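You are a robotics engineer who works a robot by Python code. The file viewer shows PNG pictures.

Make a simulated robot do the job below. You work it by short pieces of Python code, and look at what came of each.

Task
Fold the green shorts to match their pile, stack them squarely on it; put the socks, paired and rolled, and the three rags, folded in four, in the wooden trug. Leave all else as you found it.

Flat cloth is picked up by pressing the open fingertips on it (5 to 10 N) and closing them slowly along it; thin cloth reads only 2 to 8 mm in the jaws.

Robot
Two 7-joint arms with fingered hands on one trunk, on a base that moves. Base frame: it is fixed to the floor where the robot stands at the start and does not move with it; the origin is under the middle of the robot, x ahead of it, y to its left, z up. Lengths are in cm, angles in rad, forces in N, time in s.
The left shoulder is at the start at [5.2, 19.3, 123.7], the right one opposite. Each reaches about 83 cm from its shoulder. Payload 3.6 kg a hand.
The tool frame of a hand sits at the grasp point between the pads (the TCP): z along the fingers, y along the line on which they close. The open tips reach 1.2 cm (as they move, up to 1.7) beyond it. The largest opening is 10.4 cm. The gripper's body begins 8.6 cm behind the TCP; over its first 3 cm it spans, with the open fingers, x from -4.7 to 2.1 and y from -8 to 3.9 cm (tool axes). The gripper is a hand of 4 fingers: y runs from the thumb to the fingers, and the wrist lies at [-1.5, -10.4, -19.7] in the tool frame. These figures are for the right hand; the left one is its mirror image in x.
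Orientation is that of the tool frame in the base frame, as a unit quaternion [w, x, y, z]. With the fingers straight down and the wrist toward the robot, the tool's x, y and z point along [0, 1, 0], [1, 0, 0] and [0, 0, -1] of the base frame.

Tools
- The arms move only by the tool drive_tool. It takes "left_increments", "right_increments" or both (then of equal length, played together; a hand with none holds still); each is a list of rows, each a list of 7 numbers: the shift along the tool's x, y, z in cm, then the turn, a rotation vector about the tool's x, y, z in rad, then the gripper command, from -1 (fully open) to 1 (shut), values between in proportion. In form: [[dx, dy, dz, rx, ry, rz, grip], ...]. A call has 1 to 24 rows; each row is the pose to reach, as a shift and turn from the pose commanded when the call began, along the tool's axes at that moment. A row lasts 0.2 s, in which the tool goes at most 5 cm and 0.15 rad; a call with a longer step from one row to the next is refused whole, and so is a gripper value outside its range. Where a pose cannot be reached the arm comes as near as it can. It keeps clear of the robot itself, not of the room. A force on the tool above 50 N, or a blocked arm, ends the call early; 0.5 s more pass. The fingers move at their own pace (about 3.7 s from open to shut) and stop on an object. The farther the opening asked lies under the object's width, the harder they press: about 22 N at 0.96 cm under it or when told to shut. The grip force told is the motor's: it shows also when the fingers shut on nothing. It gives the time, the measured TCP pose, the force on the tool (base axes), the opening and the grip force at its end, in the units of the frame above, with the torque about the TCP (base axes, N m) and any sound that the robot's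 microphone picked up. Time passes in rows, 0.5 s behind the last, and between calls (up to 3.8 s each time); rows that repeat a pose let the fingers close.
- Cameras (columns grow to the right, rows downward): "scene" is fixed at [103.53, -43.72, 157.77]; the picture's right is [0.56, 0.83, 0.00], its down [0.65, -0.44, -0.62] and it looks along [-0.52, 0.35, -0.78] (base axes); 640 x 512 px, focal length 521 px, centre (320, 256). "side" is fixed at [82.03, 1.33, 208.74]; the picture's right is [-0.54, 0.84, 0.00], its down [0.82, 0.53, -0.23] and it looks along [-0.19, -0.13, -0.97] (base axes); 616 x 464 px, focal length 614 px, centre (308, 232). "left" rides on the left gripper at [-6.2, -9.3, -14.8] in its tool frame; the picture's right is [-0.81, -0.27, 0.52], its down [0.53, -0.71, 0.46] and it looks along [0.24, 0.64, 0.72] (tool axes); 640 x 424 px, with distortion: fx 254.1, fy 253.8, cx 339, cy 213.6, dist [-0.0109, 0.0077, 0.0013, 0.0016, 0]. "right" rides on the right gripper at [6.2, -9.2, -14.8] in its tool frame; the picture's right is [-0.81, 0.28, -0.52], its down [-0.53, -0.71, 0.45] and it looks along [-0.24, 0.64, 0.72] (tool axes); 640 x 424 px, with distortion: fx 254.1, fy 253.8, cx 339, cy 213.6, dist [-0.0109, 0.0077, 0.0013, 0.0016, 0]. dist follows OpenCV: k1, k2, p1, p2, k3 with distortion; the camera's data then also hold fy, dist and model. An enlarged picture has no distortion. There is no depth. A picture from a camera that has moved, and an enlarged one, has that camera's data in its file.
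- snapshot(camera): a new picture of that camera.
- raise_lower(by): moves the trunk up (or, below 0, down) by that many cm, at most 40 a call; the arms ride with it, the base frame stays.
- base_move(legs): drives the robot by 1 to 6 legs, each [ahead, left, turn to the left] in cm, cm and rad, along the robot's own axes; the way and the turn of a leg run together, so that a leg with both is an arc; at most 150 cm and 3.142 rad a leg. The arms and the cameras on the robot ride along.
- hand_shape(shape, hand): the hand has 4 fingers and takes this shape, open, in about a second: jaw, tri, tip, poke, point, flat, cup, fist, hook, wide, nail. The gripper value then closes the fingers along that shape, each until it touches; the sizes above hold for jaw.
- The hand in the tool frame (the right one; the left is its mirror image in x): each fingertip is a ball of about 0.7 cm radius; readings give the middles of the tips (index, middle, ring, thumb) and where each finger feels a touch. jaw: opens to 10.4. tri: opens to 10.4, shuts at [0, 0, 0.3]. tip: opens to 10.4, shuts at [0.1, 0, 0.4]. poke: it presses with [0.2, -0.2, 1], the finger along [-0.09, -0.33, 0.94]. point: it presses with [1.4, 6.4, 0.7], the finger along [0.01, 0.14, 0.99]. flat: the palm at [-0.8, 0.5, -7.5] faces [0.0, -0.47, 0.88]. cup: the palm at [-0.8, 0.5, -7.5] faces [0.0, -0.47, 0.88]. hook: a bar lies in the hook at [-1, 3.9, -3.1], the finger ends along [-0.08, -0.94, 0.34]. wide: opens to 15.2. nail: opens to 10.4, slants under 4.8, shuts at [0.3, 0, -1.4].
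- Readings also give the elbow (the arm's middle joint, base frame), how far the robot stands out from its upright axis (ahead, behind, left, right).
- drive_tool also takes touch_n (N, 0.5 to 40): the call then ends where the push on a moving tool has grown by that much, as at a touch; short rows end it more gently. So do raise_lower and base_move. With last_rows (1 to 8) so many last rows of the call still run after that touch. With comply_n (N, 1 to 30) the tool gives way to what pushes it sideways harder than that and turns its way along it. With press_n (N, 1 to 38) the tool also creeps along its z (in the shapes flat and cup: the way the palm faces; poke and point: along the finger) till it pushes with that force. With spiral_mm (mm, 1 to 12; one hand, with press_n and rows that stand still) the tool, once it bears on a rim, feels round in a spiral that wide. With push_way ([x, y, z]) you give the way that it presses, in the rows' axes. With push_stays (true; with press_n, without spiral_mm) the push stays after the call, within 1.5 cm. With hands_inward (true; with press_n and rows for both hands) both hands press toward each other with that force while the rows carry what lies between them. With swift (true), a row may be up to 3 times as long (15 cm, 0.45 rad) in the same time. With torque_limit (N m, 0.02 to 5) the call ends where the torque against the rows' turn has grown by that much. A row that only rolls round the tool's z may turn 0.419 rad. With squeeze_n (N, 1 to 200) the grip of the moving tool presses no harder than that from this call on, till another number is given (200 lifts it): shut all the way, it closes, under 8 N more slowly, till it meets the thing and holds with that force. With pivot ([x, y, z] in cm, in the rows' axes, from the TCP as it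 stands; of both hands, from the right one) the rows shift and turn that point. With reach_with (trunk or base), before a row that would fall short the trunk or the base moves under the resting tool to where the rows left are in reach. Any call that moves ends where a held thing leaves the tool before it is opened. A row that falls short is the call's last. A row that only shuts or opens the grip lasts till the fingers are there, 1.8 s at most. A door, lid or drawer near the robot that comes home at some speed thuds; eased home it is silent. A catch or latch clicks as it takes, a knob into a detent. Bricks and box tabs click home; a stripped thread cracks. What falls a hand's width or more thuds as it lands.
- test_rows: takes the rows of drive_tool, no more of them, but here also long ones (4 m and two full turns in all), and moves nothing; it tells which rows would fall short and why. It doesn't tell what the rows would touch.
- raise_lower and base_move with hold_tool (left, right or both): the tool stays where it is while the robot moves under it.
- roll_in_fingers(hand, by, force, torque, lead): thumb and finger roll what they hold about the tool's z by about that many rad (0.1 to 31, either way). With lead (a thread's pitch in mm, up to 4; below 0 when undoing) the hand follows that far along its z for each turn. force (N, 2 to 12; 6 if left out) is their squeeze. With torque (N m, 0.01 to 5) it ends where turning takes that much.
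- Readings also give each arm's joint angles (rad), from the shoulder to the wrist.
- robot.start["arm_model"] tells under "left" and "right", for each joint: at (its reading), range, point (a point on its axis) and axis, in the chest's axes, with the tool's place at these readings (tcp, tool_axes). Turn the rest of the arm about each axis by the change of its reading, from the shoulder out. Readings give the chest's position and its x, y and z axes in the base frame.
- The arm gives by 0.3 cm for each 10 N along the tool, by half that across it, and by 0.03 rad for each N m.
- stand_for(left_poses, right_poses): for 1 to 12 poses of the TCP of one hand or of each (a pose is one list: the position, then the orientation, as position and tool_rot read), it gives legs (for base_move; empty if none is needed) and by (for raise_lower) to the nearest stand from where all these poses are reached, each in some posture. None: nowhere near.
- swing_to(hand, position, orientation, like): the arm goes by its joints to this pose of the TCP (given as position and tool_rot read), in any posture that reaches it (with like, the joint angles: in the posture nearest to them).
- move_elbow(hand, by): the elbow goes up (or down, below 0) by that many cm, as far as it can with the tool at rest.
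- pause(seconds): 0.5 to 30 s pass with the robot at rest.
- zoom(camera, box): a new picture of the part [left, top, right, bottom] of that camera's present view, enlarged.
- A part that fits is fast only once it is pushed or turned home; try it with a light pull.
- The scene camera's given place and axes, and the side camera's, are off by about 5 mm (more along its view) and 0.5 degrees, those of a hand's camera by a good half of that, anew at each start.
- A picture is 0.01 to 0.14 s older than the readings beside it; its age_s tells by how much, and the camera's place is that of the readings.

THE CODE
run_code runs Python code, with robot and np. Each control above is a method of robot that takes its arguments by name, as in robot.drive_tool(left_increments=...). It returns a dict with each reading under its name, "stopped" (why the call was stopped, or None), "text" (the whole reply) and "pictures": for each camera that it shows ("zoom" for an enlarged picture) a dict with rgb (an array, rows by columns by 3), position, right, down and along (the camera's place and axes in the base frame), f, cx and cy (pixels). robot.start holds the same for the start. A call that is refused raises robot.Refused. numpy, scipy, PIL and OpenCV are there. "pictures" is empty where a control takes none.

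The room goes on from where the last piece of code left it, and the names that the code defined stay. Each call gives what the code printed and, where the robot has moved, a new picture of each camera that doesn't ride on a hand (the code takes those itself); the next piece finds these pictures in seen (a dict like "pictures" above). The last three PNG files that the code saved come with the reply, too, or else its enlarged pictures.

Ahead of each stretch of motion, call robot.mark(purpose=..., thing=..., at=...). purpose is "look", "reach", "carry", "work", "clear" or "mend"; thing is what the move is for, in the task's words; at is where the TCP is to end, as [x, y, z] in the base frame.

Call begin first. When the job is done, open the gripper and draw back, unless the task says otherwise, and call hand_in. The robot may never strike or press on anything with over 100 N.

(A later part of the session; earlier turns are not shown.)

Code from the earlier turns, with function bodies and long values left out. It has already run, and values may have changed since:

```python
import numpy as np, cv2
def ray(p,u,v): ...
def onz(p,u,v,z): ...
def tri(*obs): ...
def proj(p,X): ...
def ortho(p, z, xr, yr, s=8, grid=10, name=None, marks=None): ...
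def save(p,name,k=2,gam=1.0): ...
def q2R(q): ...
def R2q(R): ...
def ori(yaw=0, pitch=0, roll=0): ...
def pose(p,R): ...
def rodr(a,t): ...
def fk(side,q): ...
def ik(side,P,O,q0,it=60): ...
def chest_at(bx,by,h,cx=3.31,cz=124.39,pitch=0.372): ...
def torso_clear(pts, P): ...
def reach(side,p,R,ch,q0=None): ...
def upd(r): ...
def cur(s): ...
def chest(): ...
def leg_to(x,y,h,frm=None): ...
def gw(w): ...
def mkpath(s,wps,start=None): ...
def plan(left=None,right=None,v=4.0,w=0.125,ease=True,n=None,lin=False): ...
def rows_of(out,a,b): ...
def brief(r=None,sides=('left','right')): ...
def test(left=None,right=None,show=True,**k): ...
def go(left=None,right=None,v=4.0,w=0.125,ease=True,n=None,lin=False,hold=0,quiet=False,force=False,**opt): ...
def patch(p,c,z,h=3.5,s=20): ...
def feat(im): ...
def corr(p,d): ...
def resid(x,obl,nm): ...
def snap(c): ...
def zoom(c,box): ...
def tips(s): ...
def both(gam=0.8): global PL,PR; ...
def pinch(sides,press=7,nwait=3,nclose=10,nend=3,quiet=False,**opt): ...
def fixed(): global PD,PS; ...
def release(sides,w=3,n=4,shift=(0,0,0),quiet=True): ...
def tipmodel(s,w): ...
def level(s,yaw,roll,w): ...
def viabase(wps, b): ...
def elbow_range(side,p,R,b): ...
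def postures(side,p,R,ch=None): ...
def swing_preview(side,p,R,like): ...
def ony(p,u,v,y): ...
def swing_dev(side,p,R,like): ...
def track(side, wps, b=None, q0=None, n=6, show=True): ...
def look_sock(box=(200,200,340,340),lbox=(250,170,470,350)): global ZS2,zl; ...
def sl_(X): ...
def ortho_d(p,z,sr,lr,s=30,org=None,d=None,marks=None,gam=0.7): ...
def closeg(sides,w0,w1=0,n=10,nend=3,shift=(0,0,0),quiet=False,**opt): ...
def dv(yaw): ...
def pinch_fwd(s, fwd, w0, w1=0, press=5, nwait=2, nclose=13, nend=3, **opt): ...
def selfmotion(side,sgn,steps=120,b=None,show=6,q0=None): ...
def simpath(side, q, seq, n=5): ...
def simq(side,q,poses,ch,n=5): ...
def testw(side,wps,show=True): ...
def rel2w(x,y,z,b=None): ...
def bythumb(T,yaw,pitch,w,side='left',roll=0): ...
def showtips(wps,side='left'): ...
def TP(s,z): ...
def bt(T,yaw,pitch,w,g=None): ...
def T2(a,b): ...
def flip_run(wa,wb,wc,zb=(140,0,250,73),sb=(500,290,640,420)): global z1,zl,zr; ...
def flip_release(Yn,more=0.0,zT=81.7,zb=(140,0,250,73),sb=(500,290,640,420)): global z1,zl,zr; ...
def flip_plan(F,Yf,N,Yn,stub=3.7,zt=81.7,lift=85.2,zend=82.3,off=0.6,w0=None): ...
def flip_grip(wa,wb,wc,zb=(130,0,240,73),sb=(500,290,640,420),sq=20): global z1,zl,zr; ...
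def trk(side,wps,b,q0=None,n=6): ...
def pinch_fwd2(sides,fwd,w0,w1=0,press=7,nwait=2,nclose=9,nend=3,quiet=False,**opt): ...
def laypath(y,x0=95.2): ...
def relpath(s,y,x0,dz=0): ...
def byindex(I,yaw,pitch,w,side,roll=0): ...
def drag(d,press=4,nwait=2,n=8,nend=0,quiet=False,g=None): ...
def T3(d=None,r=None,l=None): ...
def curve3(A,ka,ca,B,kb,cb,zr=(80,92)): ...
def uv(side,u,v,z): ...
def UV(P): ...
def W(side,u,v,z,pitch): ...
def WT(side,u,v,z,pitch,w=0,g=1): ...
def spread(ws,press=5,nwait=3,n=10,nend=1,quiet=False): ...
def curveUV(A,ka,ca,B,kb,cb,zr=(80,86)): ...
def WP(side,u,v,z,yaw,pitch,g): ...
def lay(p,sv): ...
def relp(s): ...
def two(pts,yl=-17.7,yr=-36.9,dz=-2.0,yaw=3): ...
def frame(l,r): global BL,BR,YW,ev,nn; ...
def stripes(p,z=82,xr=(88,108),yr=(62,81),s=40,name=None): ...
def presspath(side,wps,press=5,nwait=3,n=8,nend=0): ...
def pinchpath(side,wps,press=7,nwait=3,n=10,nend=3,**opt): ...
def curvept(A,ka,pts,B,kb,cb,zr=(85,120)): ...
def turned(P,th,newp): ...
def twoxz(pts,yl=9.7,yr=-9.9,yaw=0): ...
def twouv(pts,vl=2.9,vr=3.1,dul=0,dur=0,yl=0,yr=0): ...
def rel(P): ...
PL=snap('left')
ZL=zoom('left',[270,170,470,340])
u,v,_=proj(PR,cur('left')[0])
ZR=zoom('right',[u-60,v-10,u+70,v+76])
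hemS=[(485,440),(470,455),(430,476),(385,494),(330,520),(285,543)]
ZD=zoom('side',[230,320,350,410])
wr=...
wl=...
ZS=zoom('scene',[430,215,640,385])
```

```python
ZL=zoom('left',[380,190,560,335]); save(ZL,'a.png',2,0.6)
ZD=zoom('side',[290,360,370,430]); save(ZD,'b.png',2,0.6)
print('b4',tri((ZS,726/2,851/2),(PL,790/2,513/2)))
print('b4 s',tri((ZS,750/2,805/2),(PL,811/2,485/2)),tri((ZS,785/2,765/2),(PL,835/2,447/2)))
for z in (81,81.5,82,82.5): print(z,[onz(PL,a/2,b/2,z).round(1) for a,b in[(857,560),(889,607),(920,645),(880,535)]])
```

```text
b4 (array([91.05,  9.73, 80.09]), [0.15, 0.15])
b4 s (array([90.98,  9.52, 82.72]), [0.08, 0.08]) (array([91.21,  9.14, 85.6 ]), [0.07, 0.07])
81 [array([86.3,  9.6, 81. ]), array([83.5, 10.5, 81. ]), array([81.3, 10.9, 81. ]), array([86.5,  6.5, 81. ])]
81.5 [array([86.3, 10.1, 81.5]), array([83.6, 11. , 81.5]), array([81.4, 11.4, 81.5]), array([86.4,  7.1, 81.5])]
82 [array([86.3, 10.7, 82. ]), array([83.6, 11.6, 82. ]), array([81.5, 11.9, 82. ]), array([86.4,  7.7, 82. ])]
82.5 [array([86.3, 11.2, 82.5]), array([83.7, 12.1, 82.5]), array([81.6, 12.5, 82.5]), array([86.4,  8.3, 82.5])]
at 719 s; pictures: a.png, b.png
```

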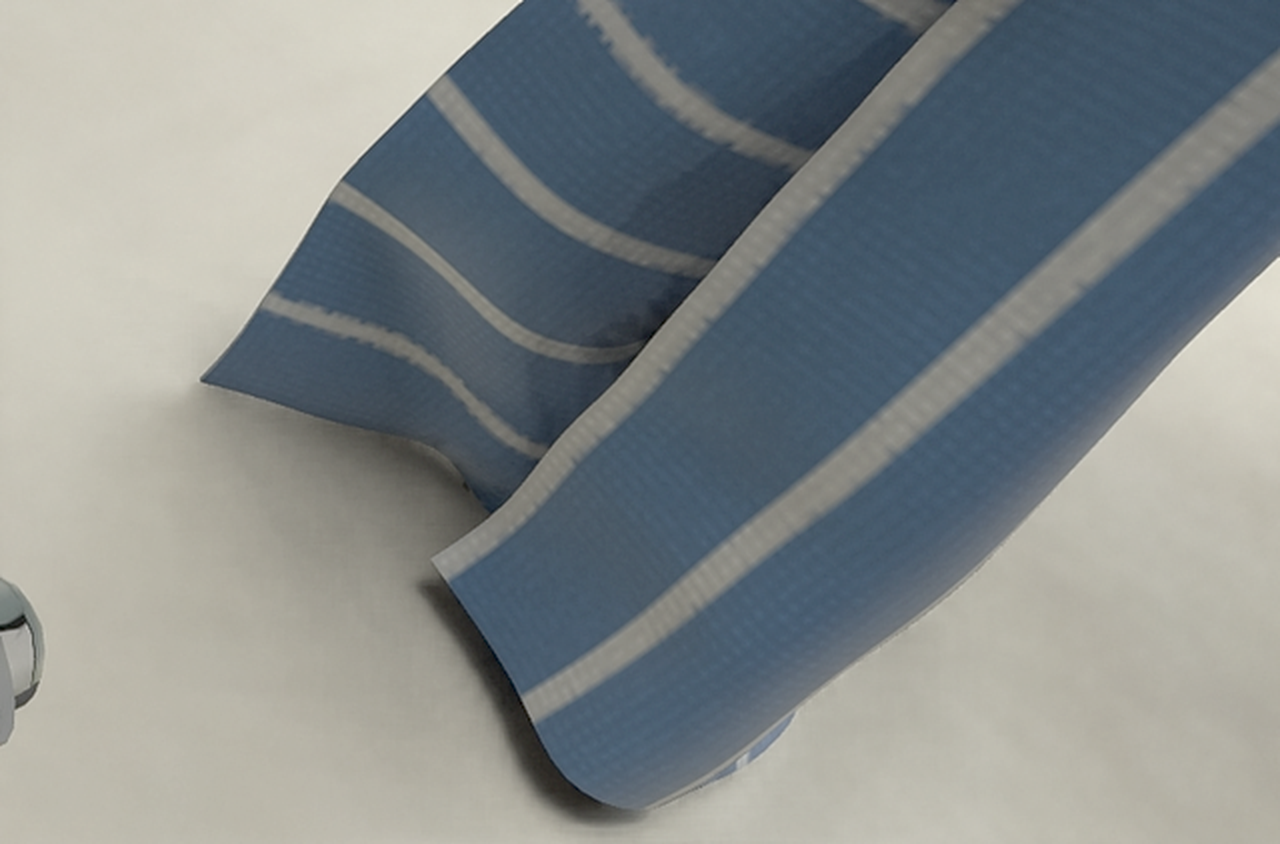

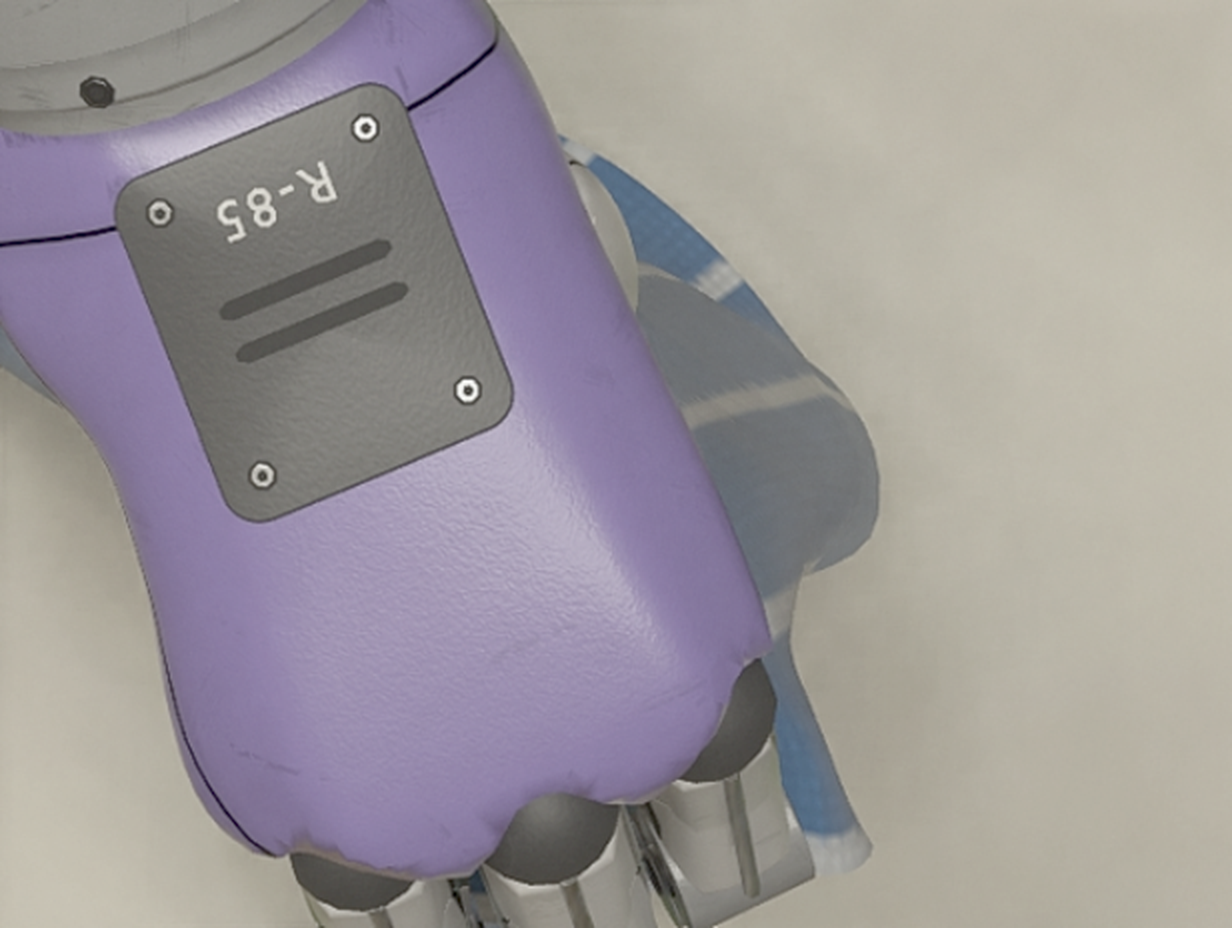

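```python
wr=[(np.array([86,5,103.8]),ori(50,24),1),(np.array([87.2,0,98.8]),ori(34,19),1),(np.array([88.7,-6.5,92.8]),ori(12,13),1)]
wl=[(np.array([89.5,21.5,89]),ori(-18,0,-40),gw(3.4)),(np.array([88,20,90.5]),ori(-8,0,-24),gw(3.4)),(np.array([86.5,18,91]),ori(3,1,-7),gw(3.4))]
robot.mark(purpose='work',thing='blue rag',at=[88.7,-6.5,92.8])
go(wl,wr,v=1.8)
both(); fixed()
ZS=zoom('scene',[410,270,600,422]); save(ZS,'c.png',2,0.7)
```

```text
>> left joints allow a turn about the tool's z of: [3.665, -2.094]
>> right joints allow a turn about the tool's z of: [2.094, -3.142]
>> stops so far: 1
left [86.59 18.04 91.02] z [ 0.02 -0.12 -0.99] y [1.   0.05 0.02] F [0.2, 0.4, -0.5] w 3.56 ff 0.0 elb [60.2, 45.9, 110.4]
right [88.75 -6.48 92.81] z [ 0.23  0.05 -0.97] y [0.95 0.2  0.23] F [0.2, -0.2, -0.3] w 0.58 ff 14.1 elb [51.3, -25.6, 100.5]
t 721.8 base [32.72, 7.56, -0.131] chest [36.06, 6.87, 124.72] pitch 0.365 [-46.6, 7.0]
at 722 s; pictures: scene, side, a.png, b.png, c.png
```

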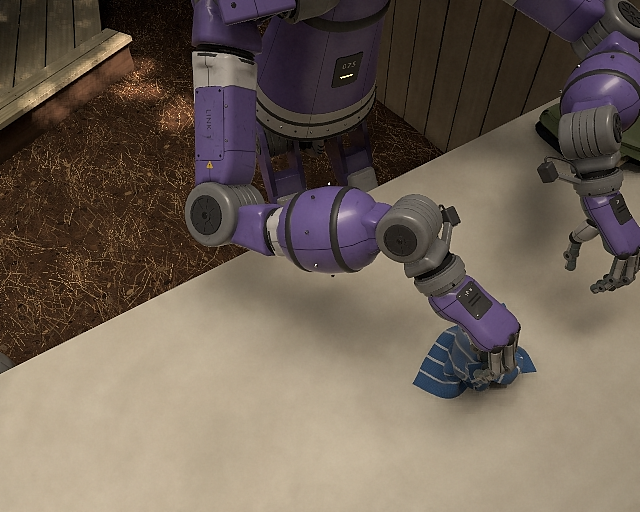

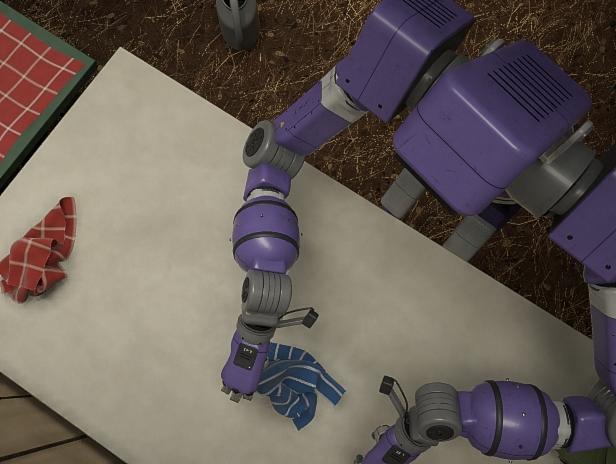

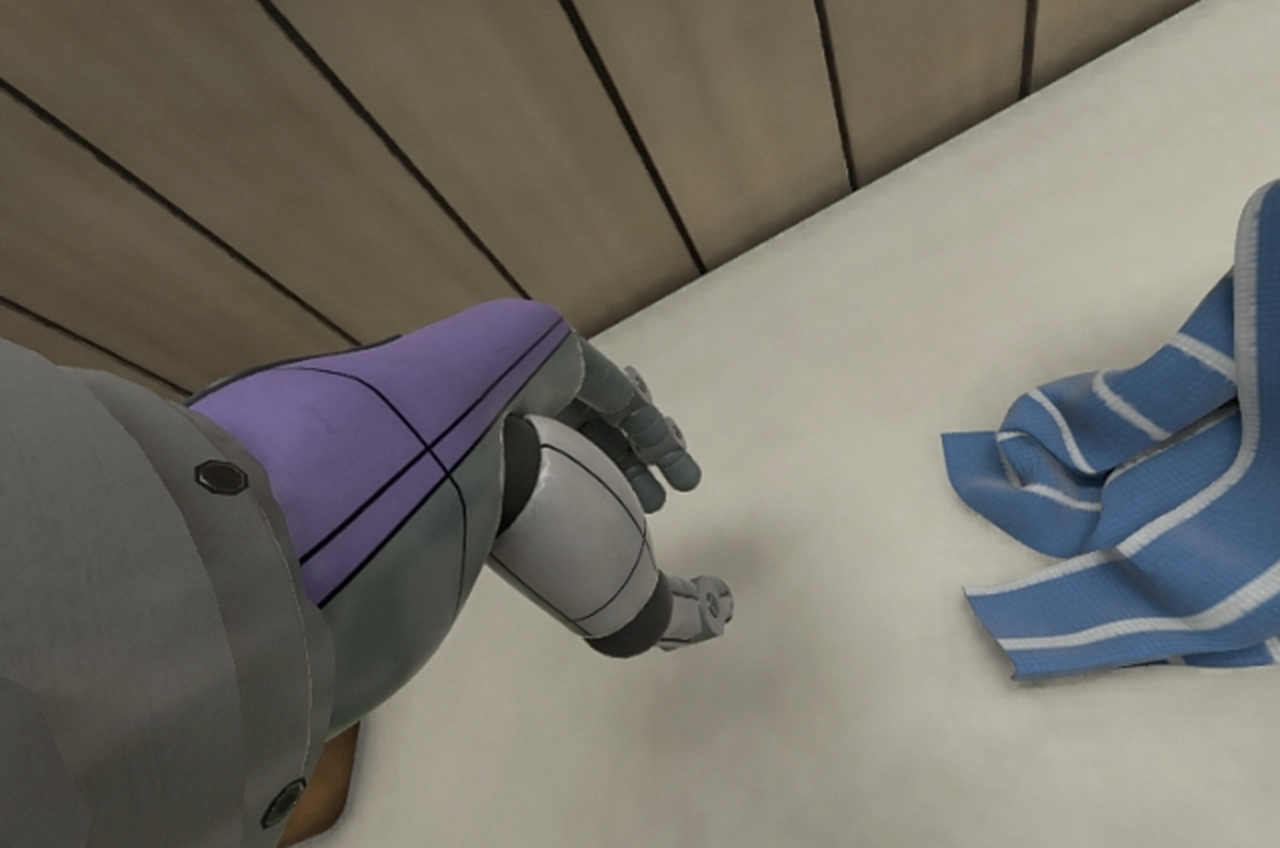

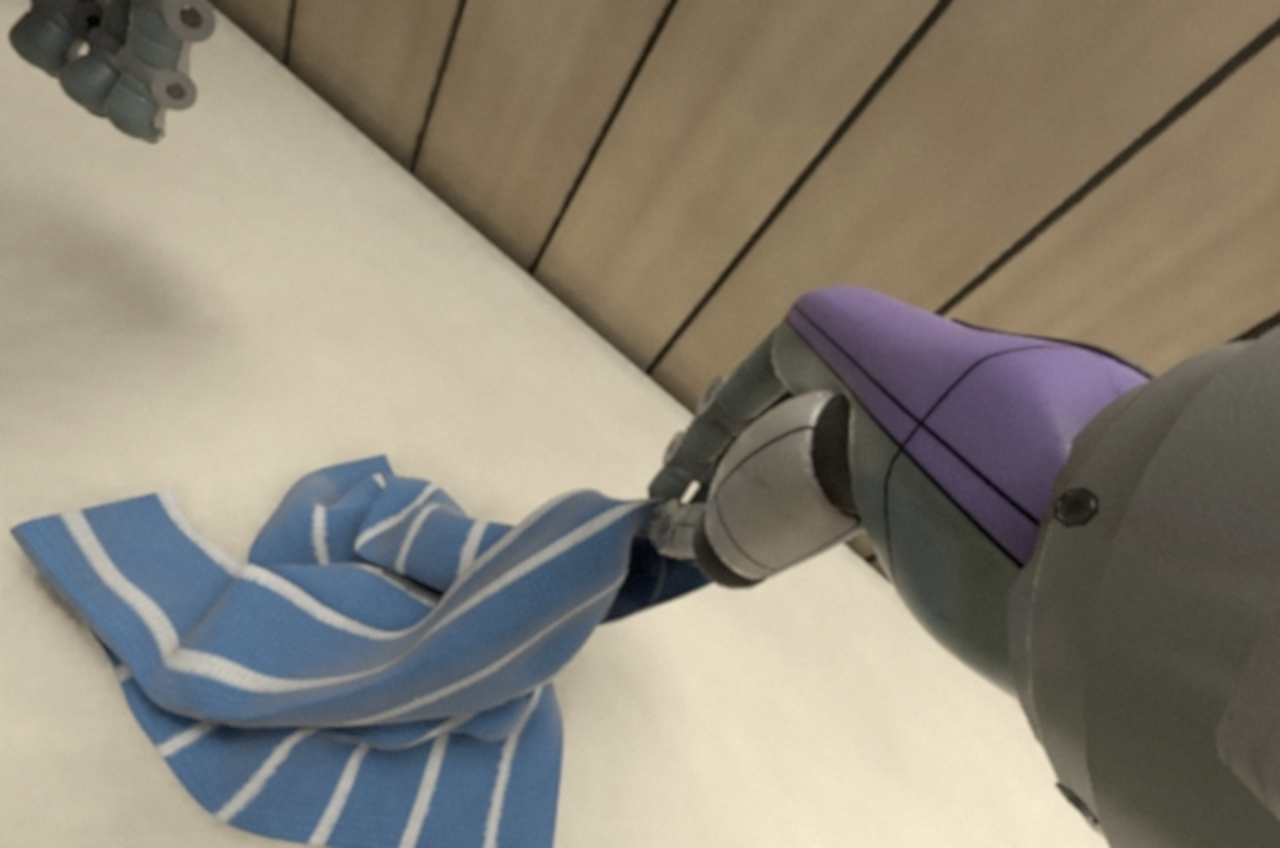

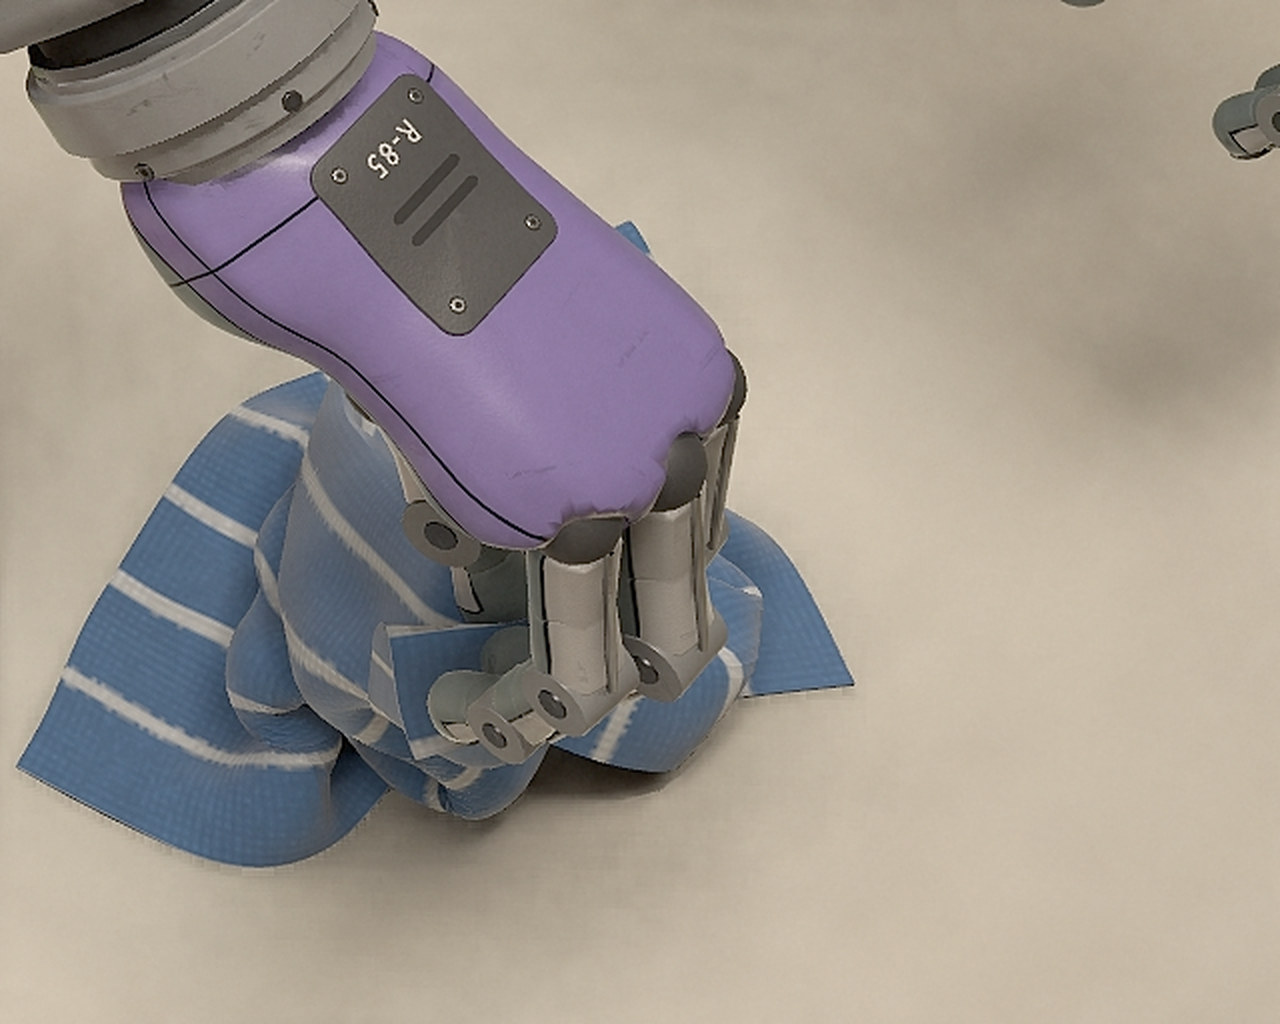

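```python
ZD=zoom('side',[280,355,365,419]); ZL=zoom('left',[470,255,620,355]); ZR=zoom('right',[0,225,160,385])
save(ZD,'a.png',2,0.7); save(ZL,'b.png',2,0.7)
a=ortho(ZD,80.6,(76,92),(-3,13),s=38,grid=2); b=ortho(ZL,80.6,(76,92),(-3,13),s=38,grid=2)
save(np.hstack([a,b]),'c.png',1,0.8)
```

```text
at 722 s; pictures: a.png, b.png, c.png
```

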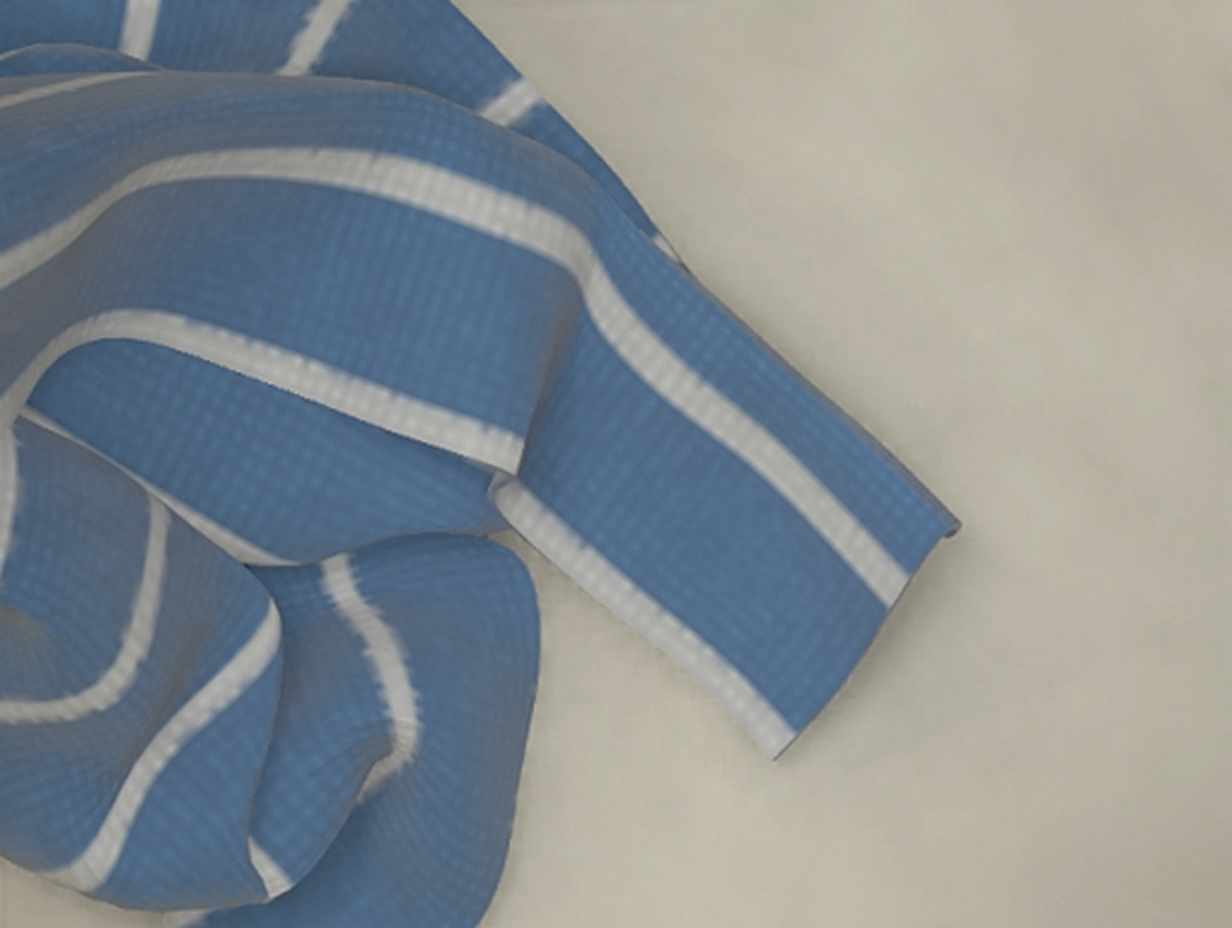

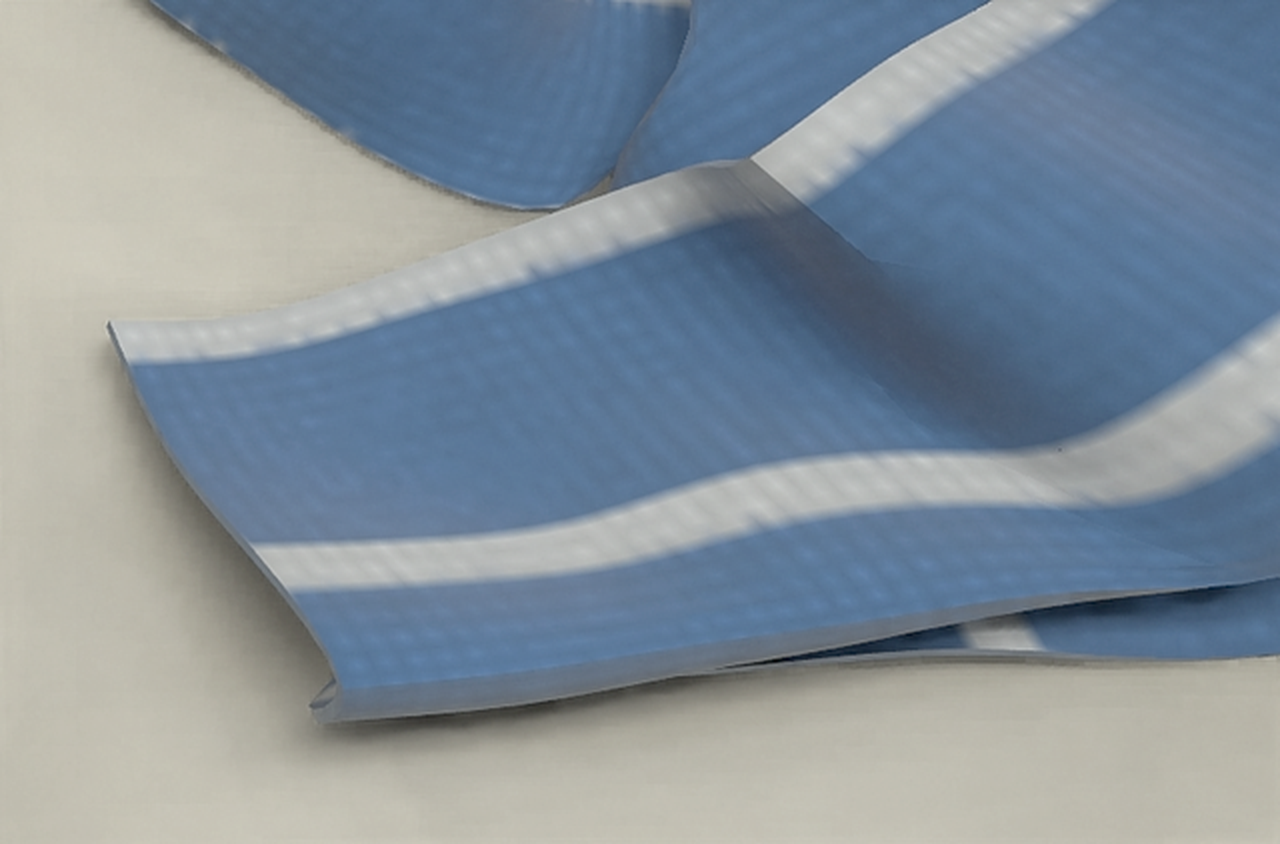

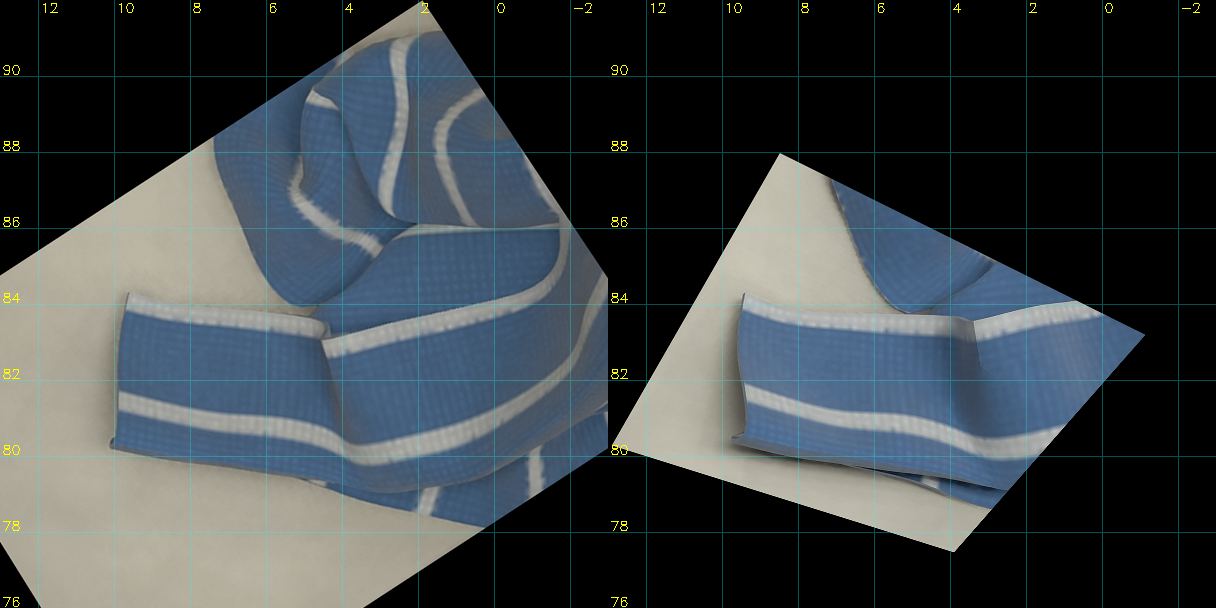

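```python
wr=[(np.array([87,-1,99.5]),ori(35,19),1),(np.array([84.5,3.5,105.5]),ori(58,24),1),(np.array([82.3,5,108.5]),ori(74,25),1),(np.array([80.5,7.5,107.3]),ori(85,25),1)]
wl=[(np.array([86.5,19,91]),ori(-5,0,-20),gw(3.6)),(np.array([86.2,19.5,90.5]),ori(-13,0,-35),gw(3.6)),(np.array([85.7,19.3,89.5]),ori(-20,0,-49),gw(3.6)),(np.array([85,18.5,88.5]),ori(-26,0,-62),gw(3.6))]
track('right',wr); track('left',wl+[(np.array([79,9.5,85]),ori(-28,0,-78))])
print(test(wl,wr,v=2.2))
```

```text
[ 87.  -1. 100.] err 0.0 [ 1.04  0.47 -0.68  1.88  0.75 -1.08  0.12] elb [ 53. -27. 103.] marg 0.64
[ 84.   4. 106.] err 0.0 [ 1.18  0.47 -0.68  1.82  1.22 -1.08 -0.27] elb [ 56. -28. 106.] marg 0.69
[ 82.   5. 108.] err 0.0 [ 1.27  0.42 -0.66  1.73  1.51 -1.2  -0.53] elb [ 58. -27. 108.] marg 0.79
[ 80.   8. 107.] err 0.0 [ 1.28  0.35 -0.7   1.64  1.62 -1.28 -0.7 ] elb [ 59. -25. 108.] marg 0.73
[86. 19. 91.] err 0.0 [ 1.14  1.04 -1.06  1.91  0.79 -0.86  1.1 ] elb [ 57.  49. 112.] marg 0.6
[86. 20. 90.] err 0.0 [ 1.11  1.1  -1.09  1.74  1.41 -0.52  0.56] elb [ 56.  51. 113.] marg 0.78
[86. 19. 90.] err 0.0 [ 0.96  1.   -0.9   1.48  2.08 -0.66 -0.13] elb [ 56.  49. 109.] marg 0.78
[85. 18. 88.] err 0.0 [ 0.92  0.83 -0.79  1.19  2.32 -0.95 -0.39] elb [ 57.  45. 106.] marg 0.55
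[79. 10. 85.] err 0.0 [ 0.76  0.63 -0.76  1.17  2.44 -0.95 -0.49] elb [ 55.  41. 101.] marg 0.42
N 14 | every row is in reach
True
at 722 s; pictures: scene, side
```

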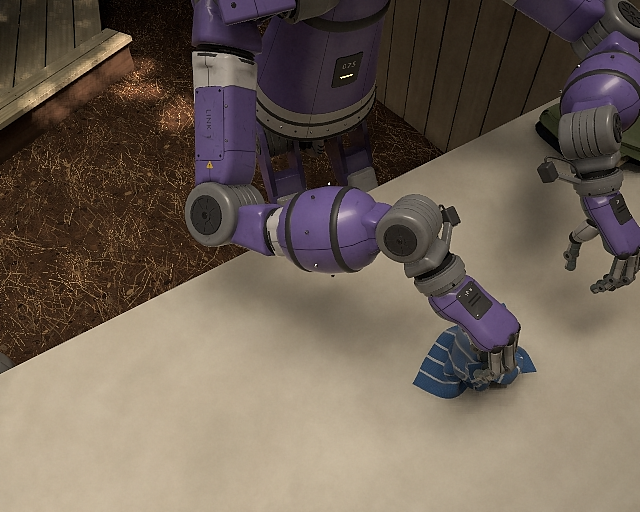

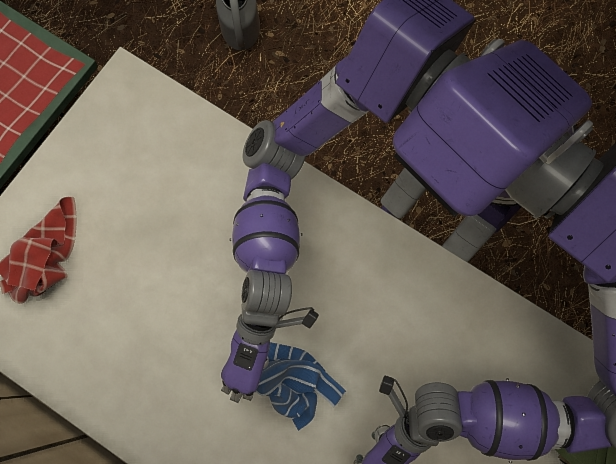

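```python
robot.mark(purpose='mend',thing='blue rag',at=[80.5,7.5,107.3])
go(wl,wr,v=2.2)
both(); fixed()
ZS=zoom('scene',[410,200,630,385]); save(ZS,'c.png',2,0.7)
```

```text
>> left joints allow a turn about the tool's z of: [0.698, -2.443]
>> right joints allow a turn about the tool's z of: [3.316, -2.443]
>> stops so far: 1
left [84.94 18.48 88.54] z [-0.39 -0.79 -0.47] y [ 0.9  -0.44  0.01] F [-0.2, -0.3, -0.5] w 3.62 ff 0.1 elb [56.8, 45.5, 106.0]
right [ 80.56   7.55 107.3 ] z [ 0.03  0.42 -0.9 ] y [0.08 0.9  0.43] F [0.1, -0.3, -1.0] w 0.56 ff 14.2 elb [59.1, -24.5, 107.4]
t 725.1 base [32.72, 7.56, -0.131] chest [36.09, 6.87, 124.69] pitch 0.365 [-46.6, 7.0]
at 726 s; pictures: scene, side, a.png, b.png, c.png
```

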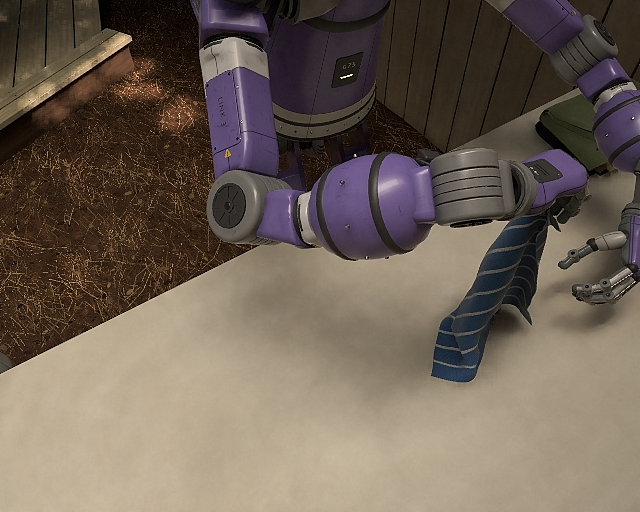

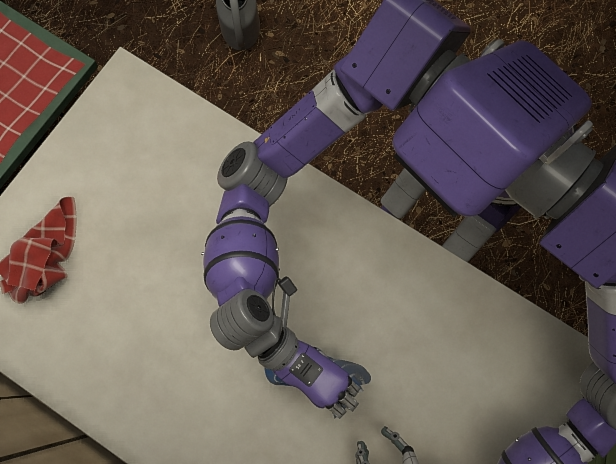

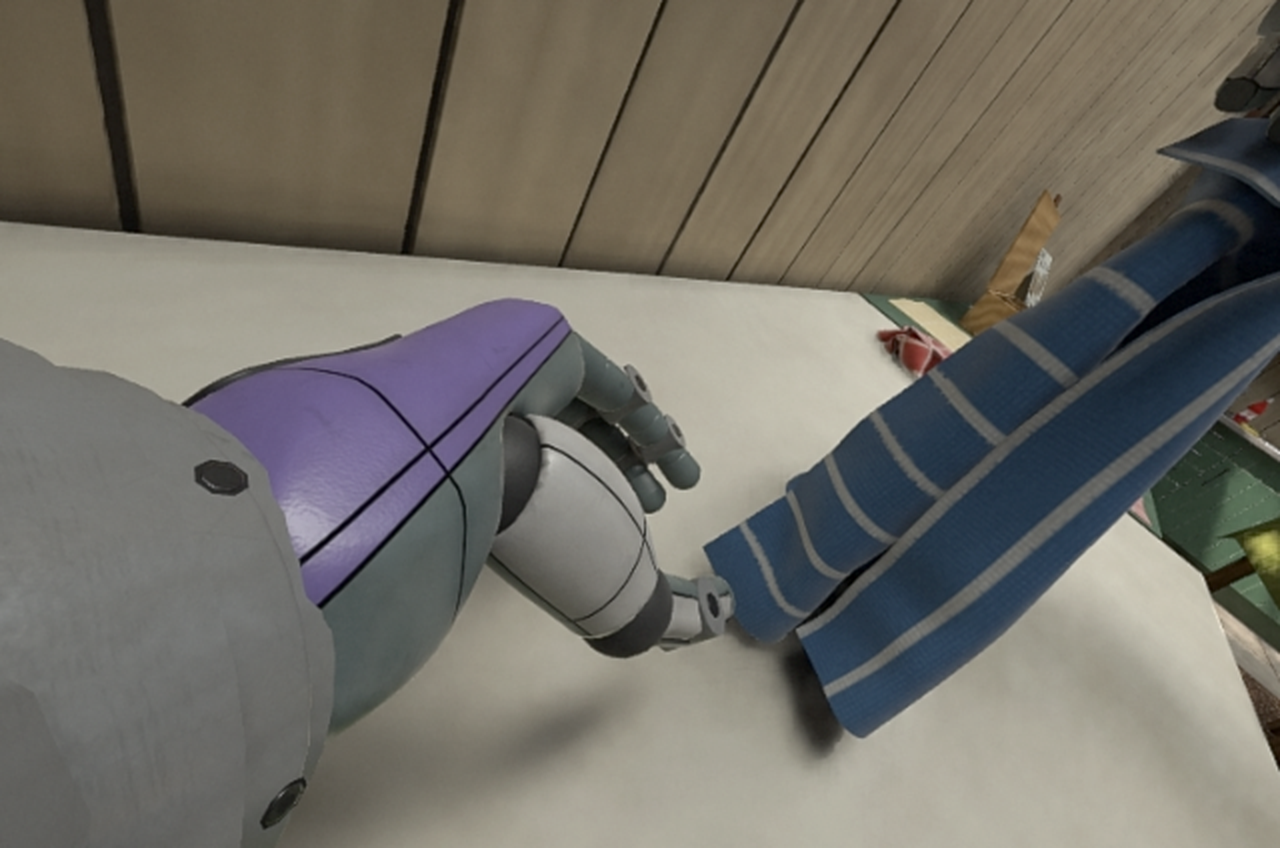

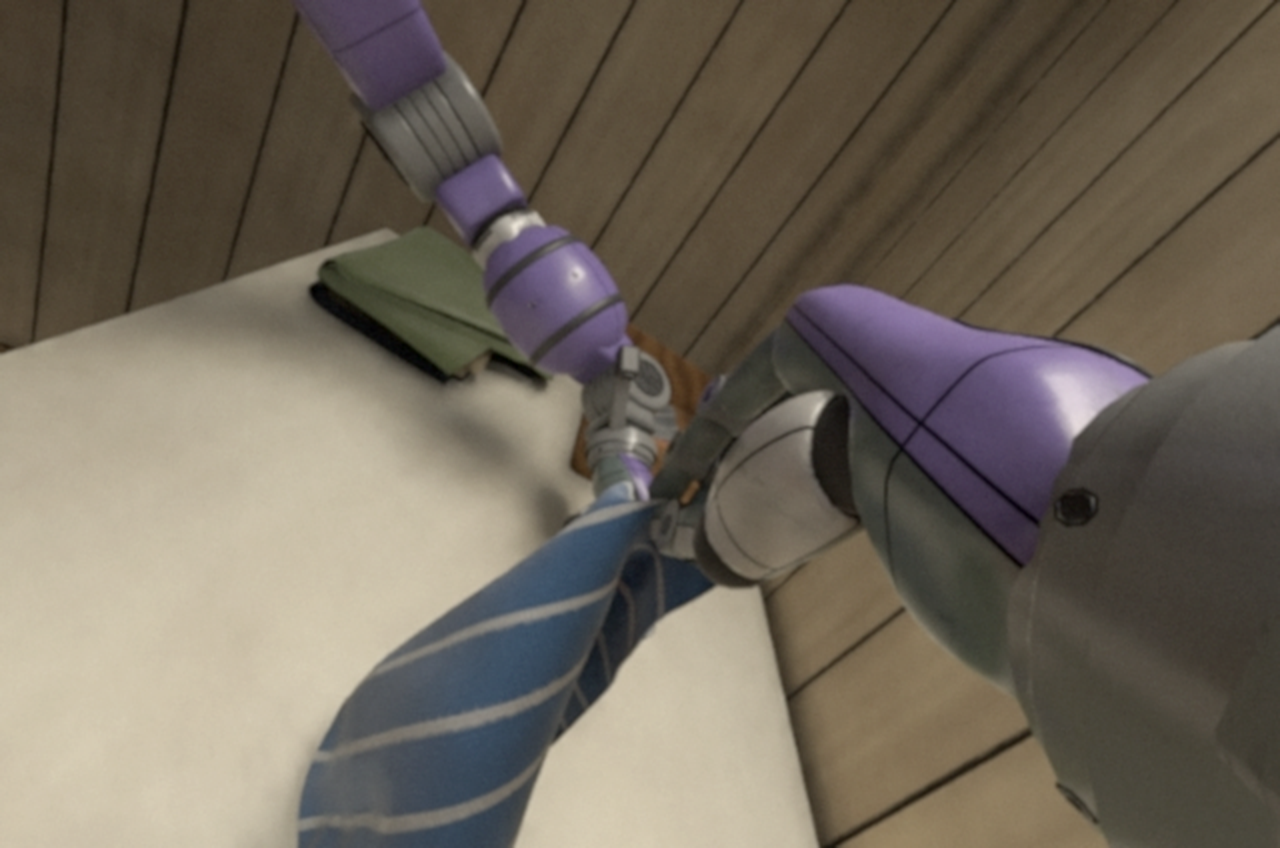

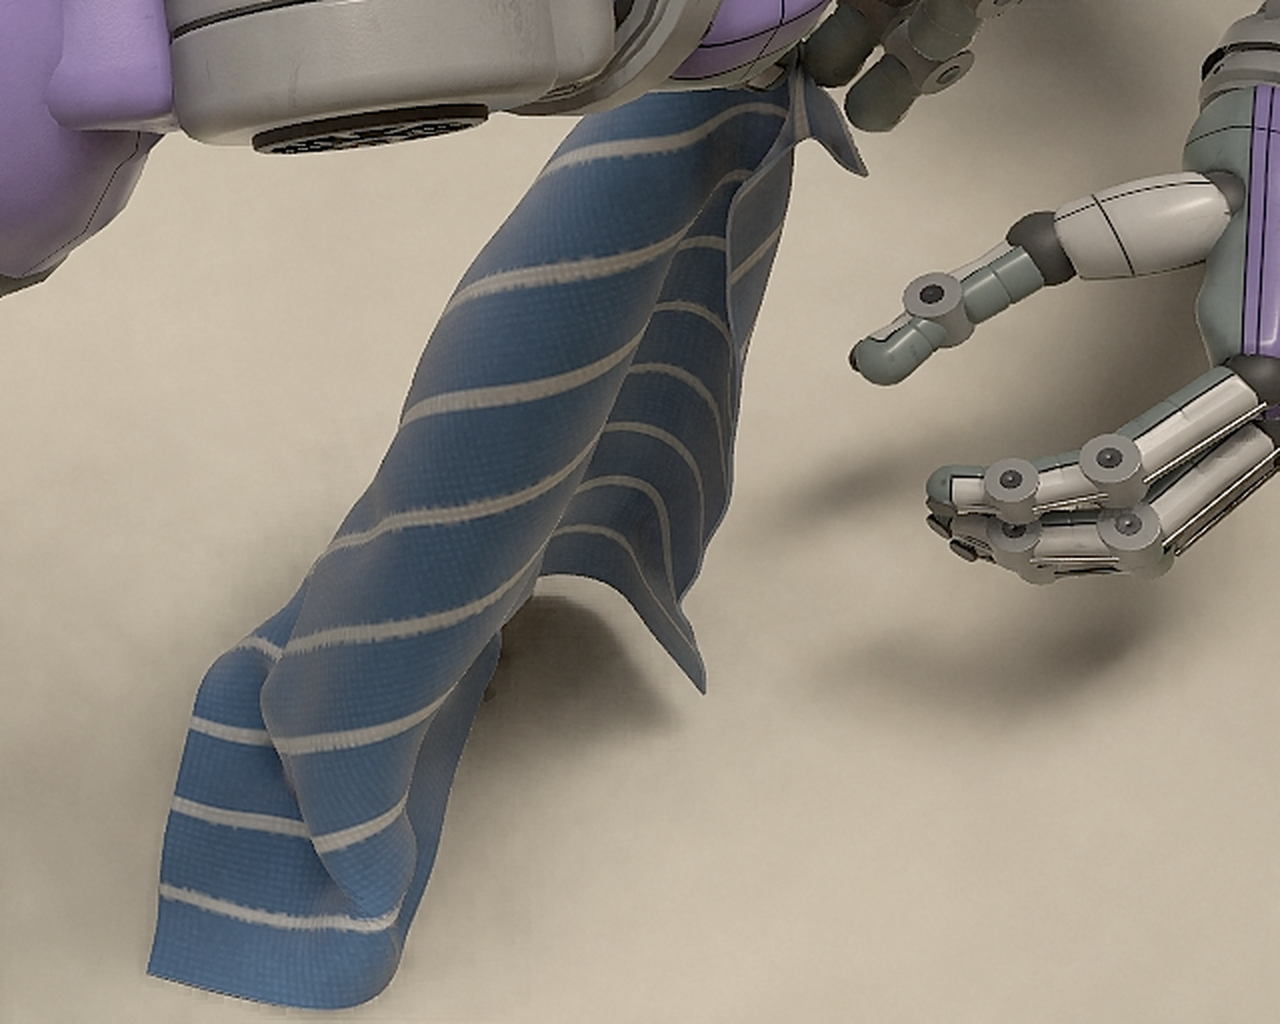

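```python
ZL=zoom('left',[335,225,535,385]); save(ZL,'a.png',2,0.6)
ZD=zoom('side',[315,350,385,403]); save(ZD,'b.png',2,0.6)
print('b4',tri((ZS,704/2,694/2),(PL,704/2,548/2)))
print('b4 s',tri((ZS,680/2,603/2),(PL,742/2,524/2)),tri((ZS,706/2,545/2),(PL,787/2,490/2)))
for z in (82,82.5,83,83.5): print(z,[onz(PL,a/2,b/2,z).round(1) for a,b in[(796,630),(826,692),(858,737),(770,641),(805,615)]])
```

```text
b4 (array([85.84, 10.91, 81.59]), [0.16, 0.16])
b4 s (array([84.61, 10.64, 84.64]), [0.47, 0.47]) (array([84.35, 10.37, 87.82]), [0.3, 0.3])
82 [array([79.5,  9.8, 82. ]), array([76.7, 11. , 82. ]), array([74.5, 11.2, 82. ]), array([80. , 11.8, 82. ]), array([79.7,  8.4, 82. ])]
82.5 [array([79.6, 10.4, 82.5]), array([76.8, 11.5, 82.5]), array([74.6, 11.8, 82.5]), array([80. , 12.3, 82.5]), array([79.7,  9. , 82.5])]
83 [array([79.6, 10.9, 83. ]), array([76.9, 12.1, 83. ]), array([74.8, 12.3, 83. ]), array([80.1, 12.9, 83. ]), array([79.8,  9.6, 83. ])]
83.5 [array([79.6, 11.5, 83.5]), array([77. , 12.6, 83.5]), array([75. , 12.9, 83.5]), array([80.1, 13.4, 83.5]), array([79.8, 10.3, 83.5])]
at 726 s; pictures: a.png, b.png
```

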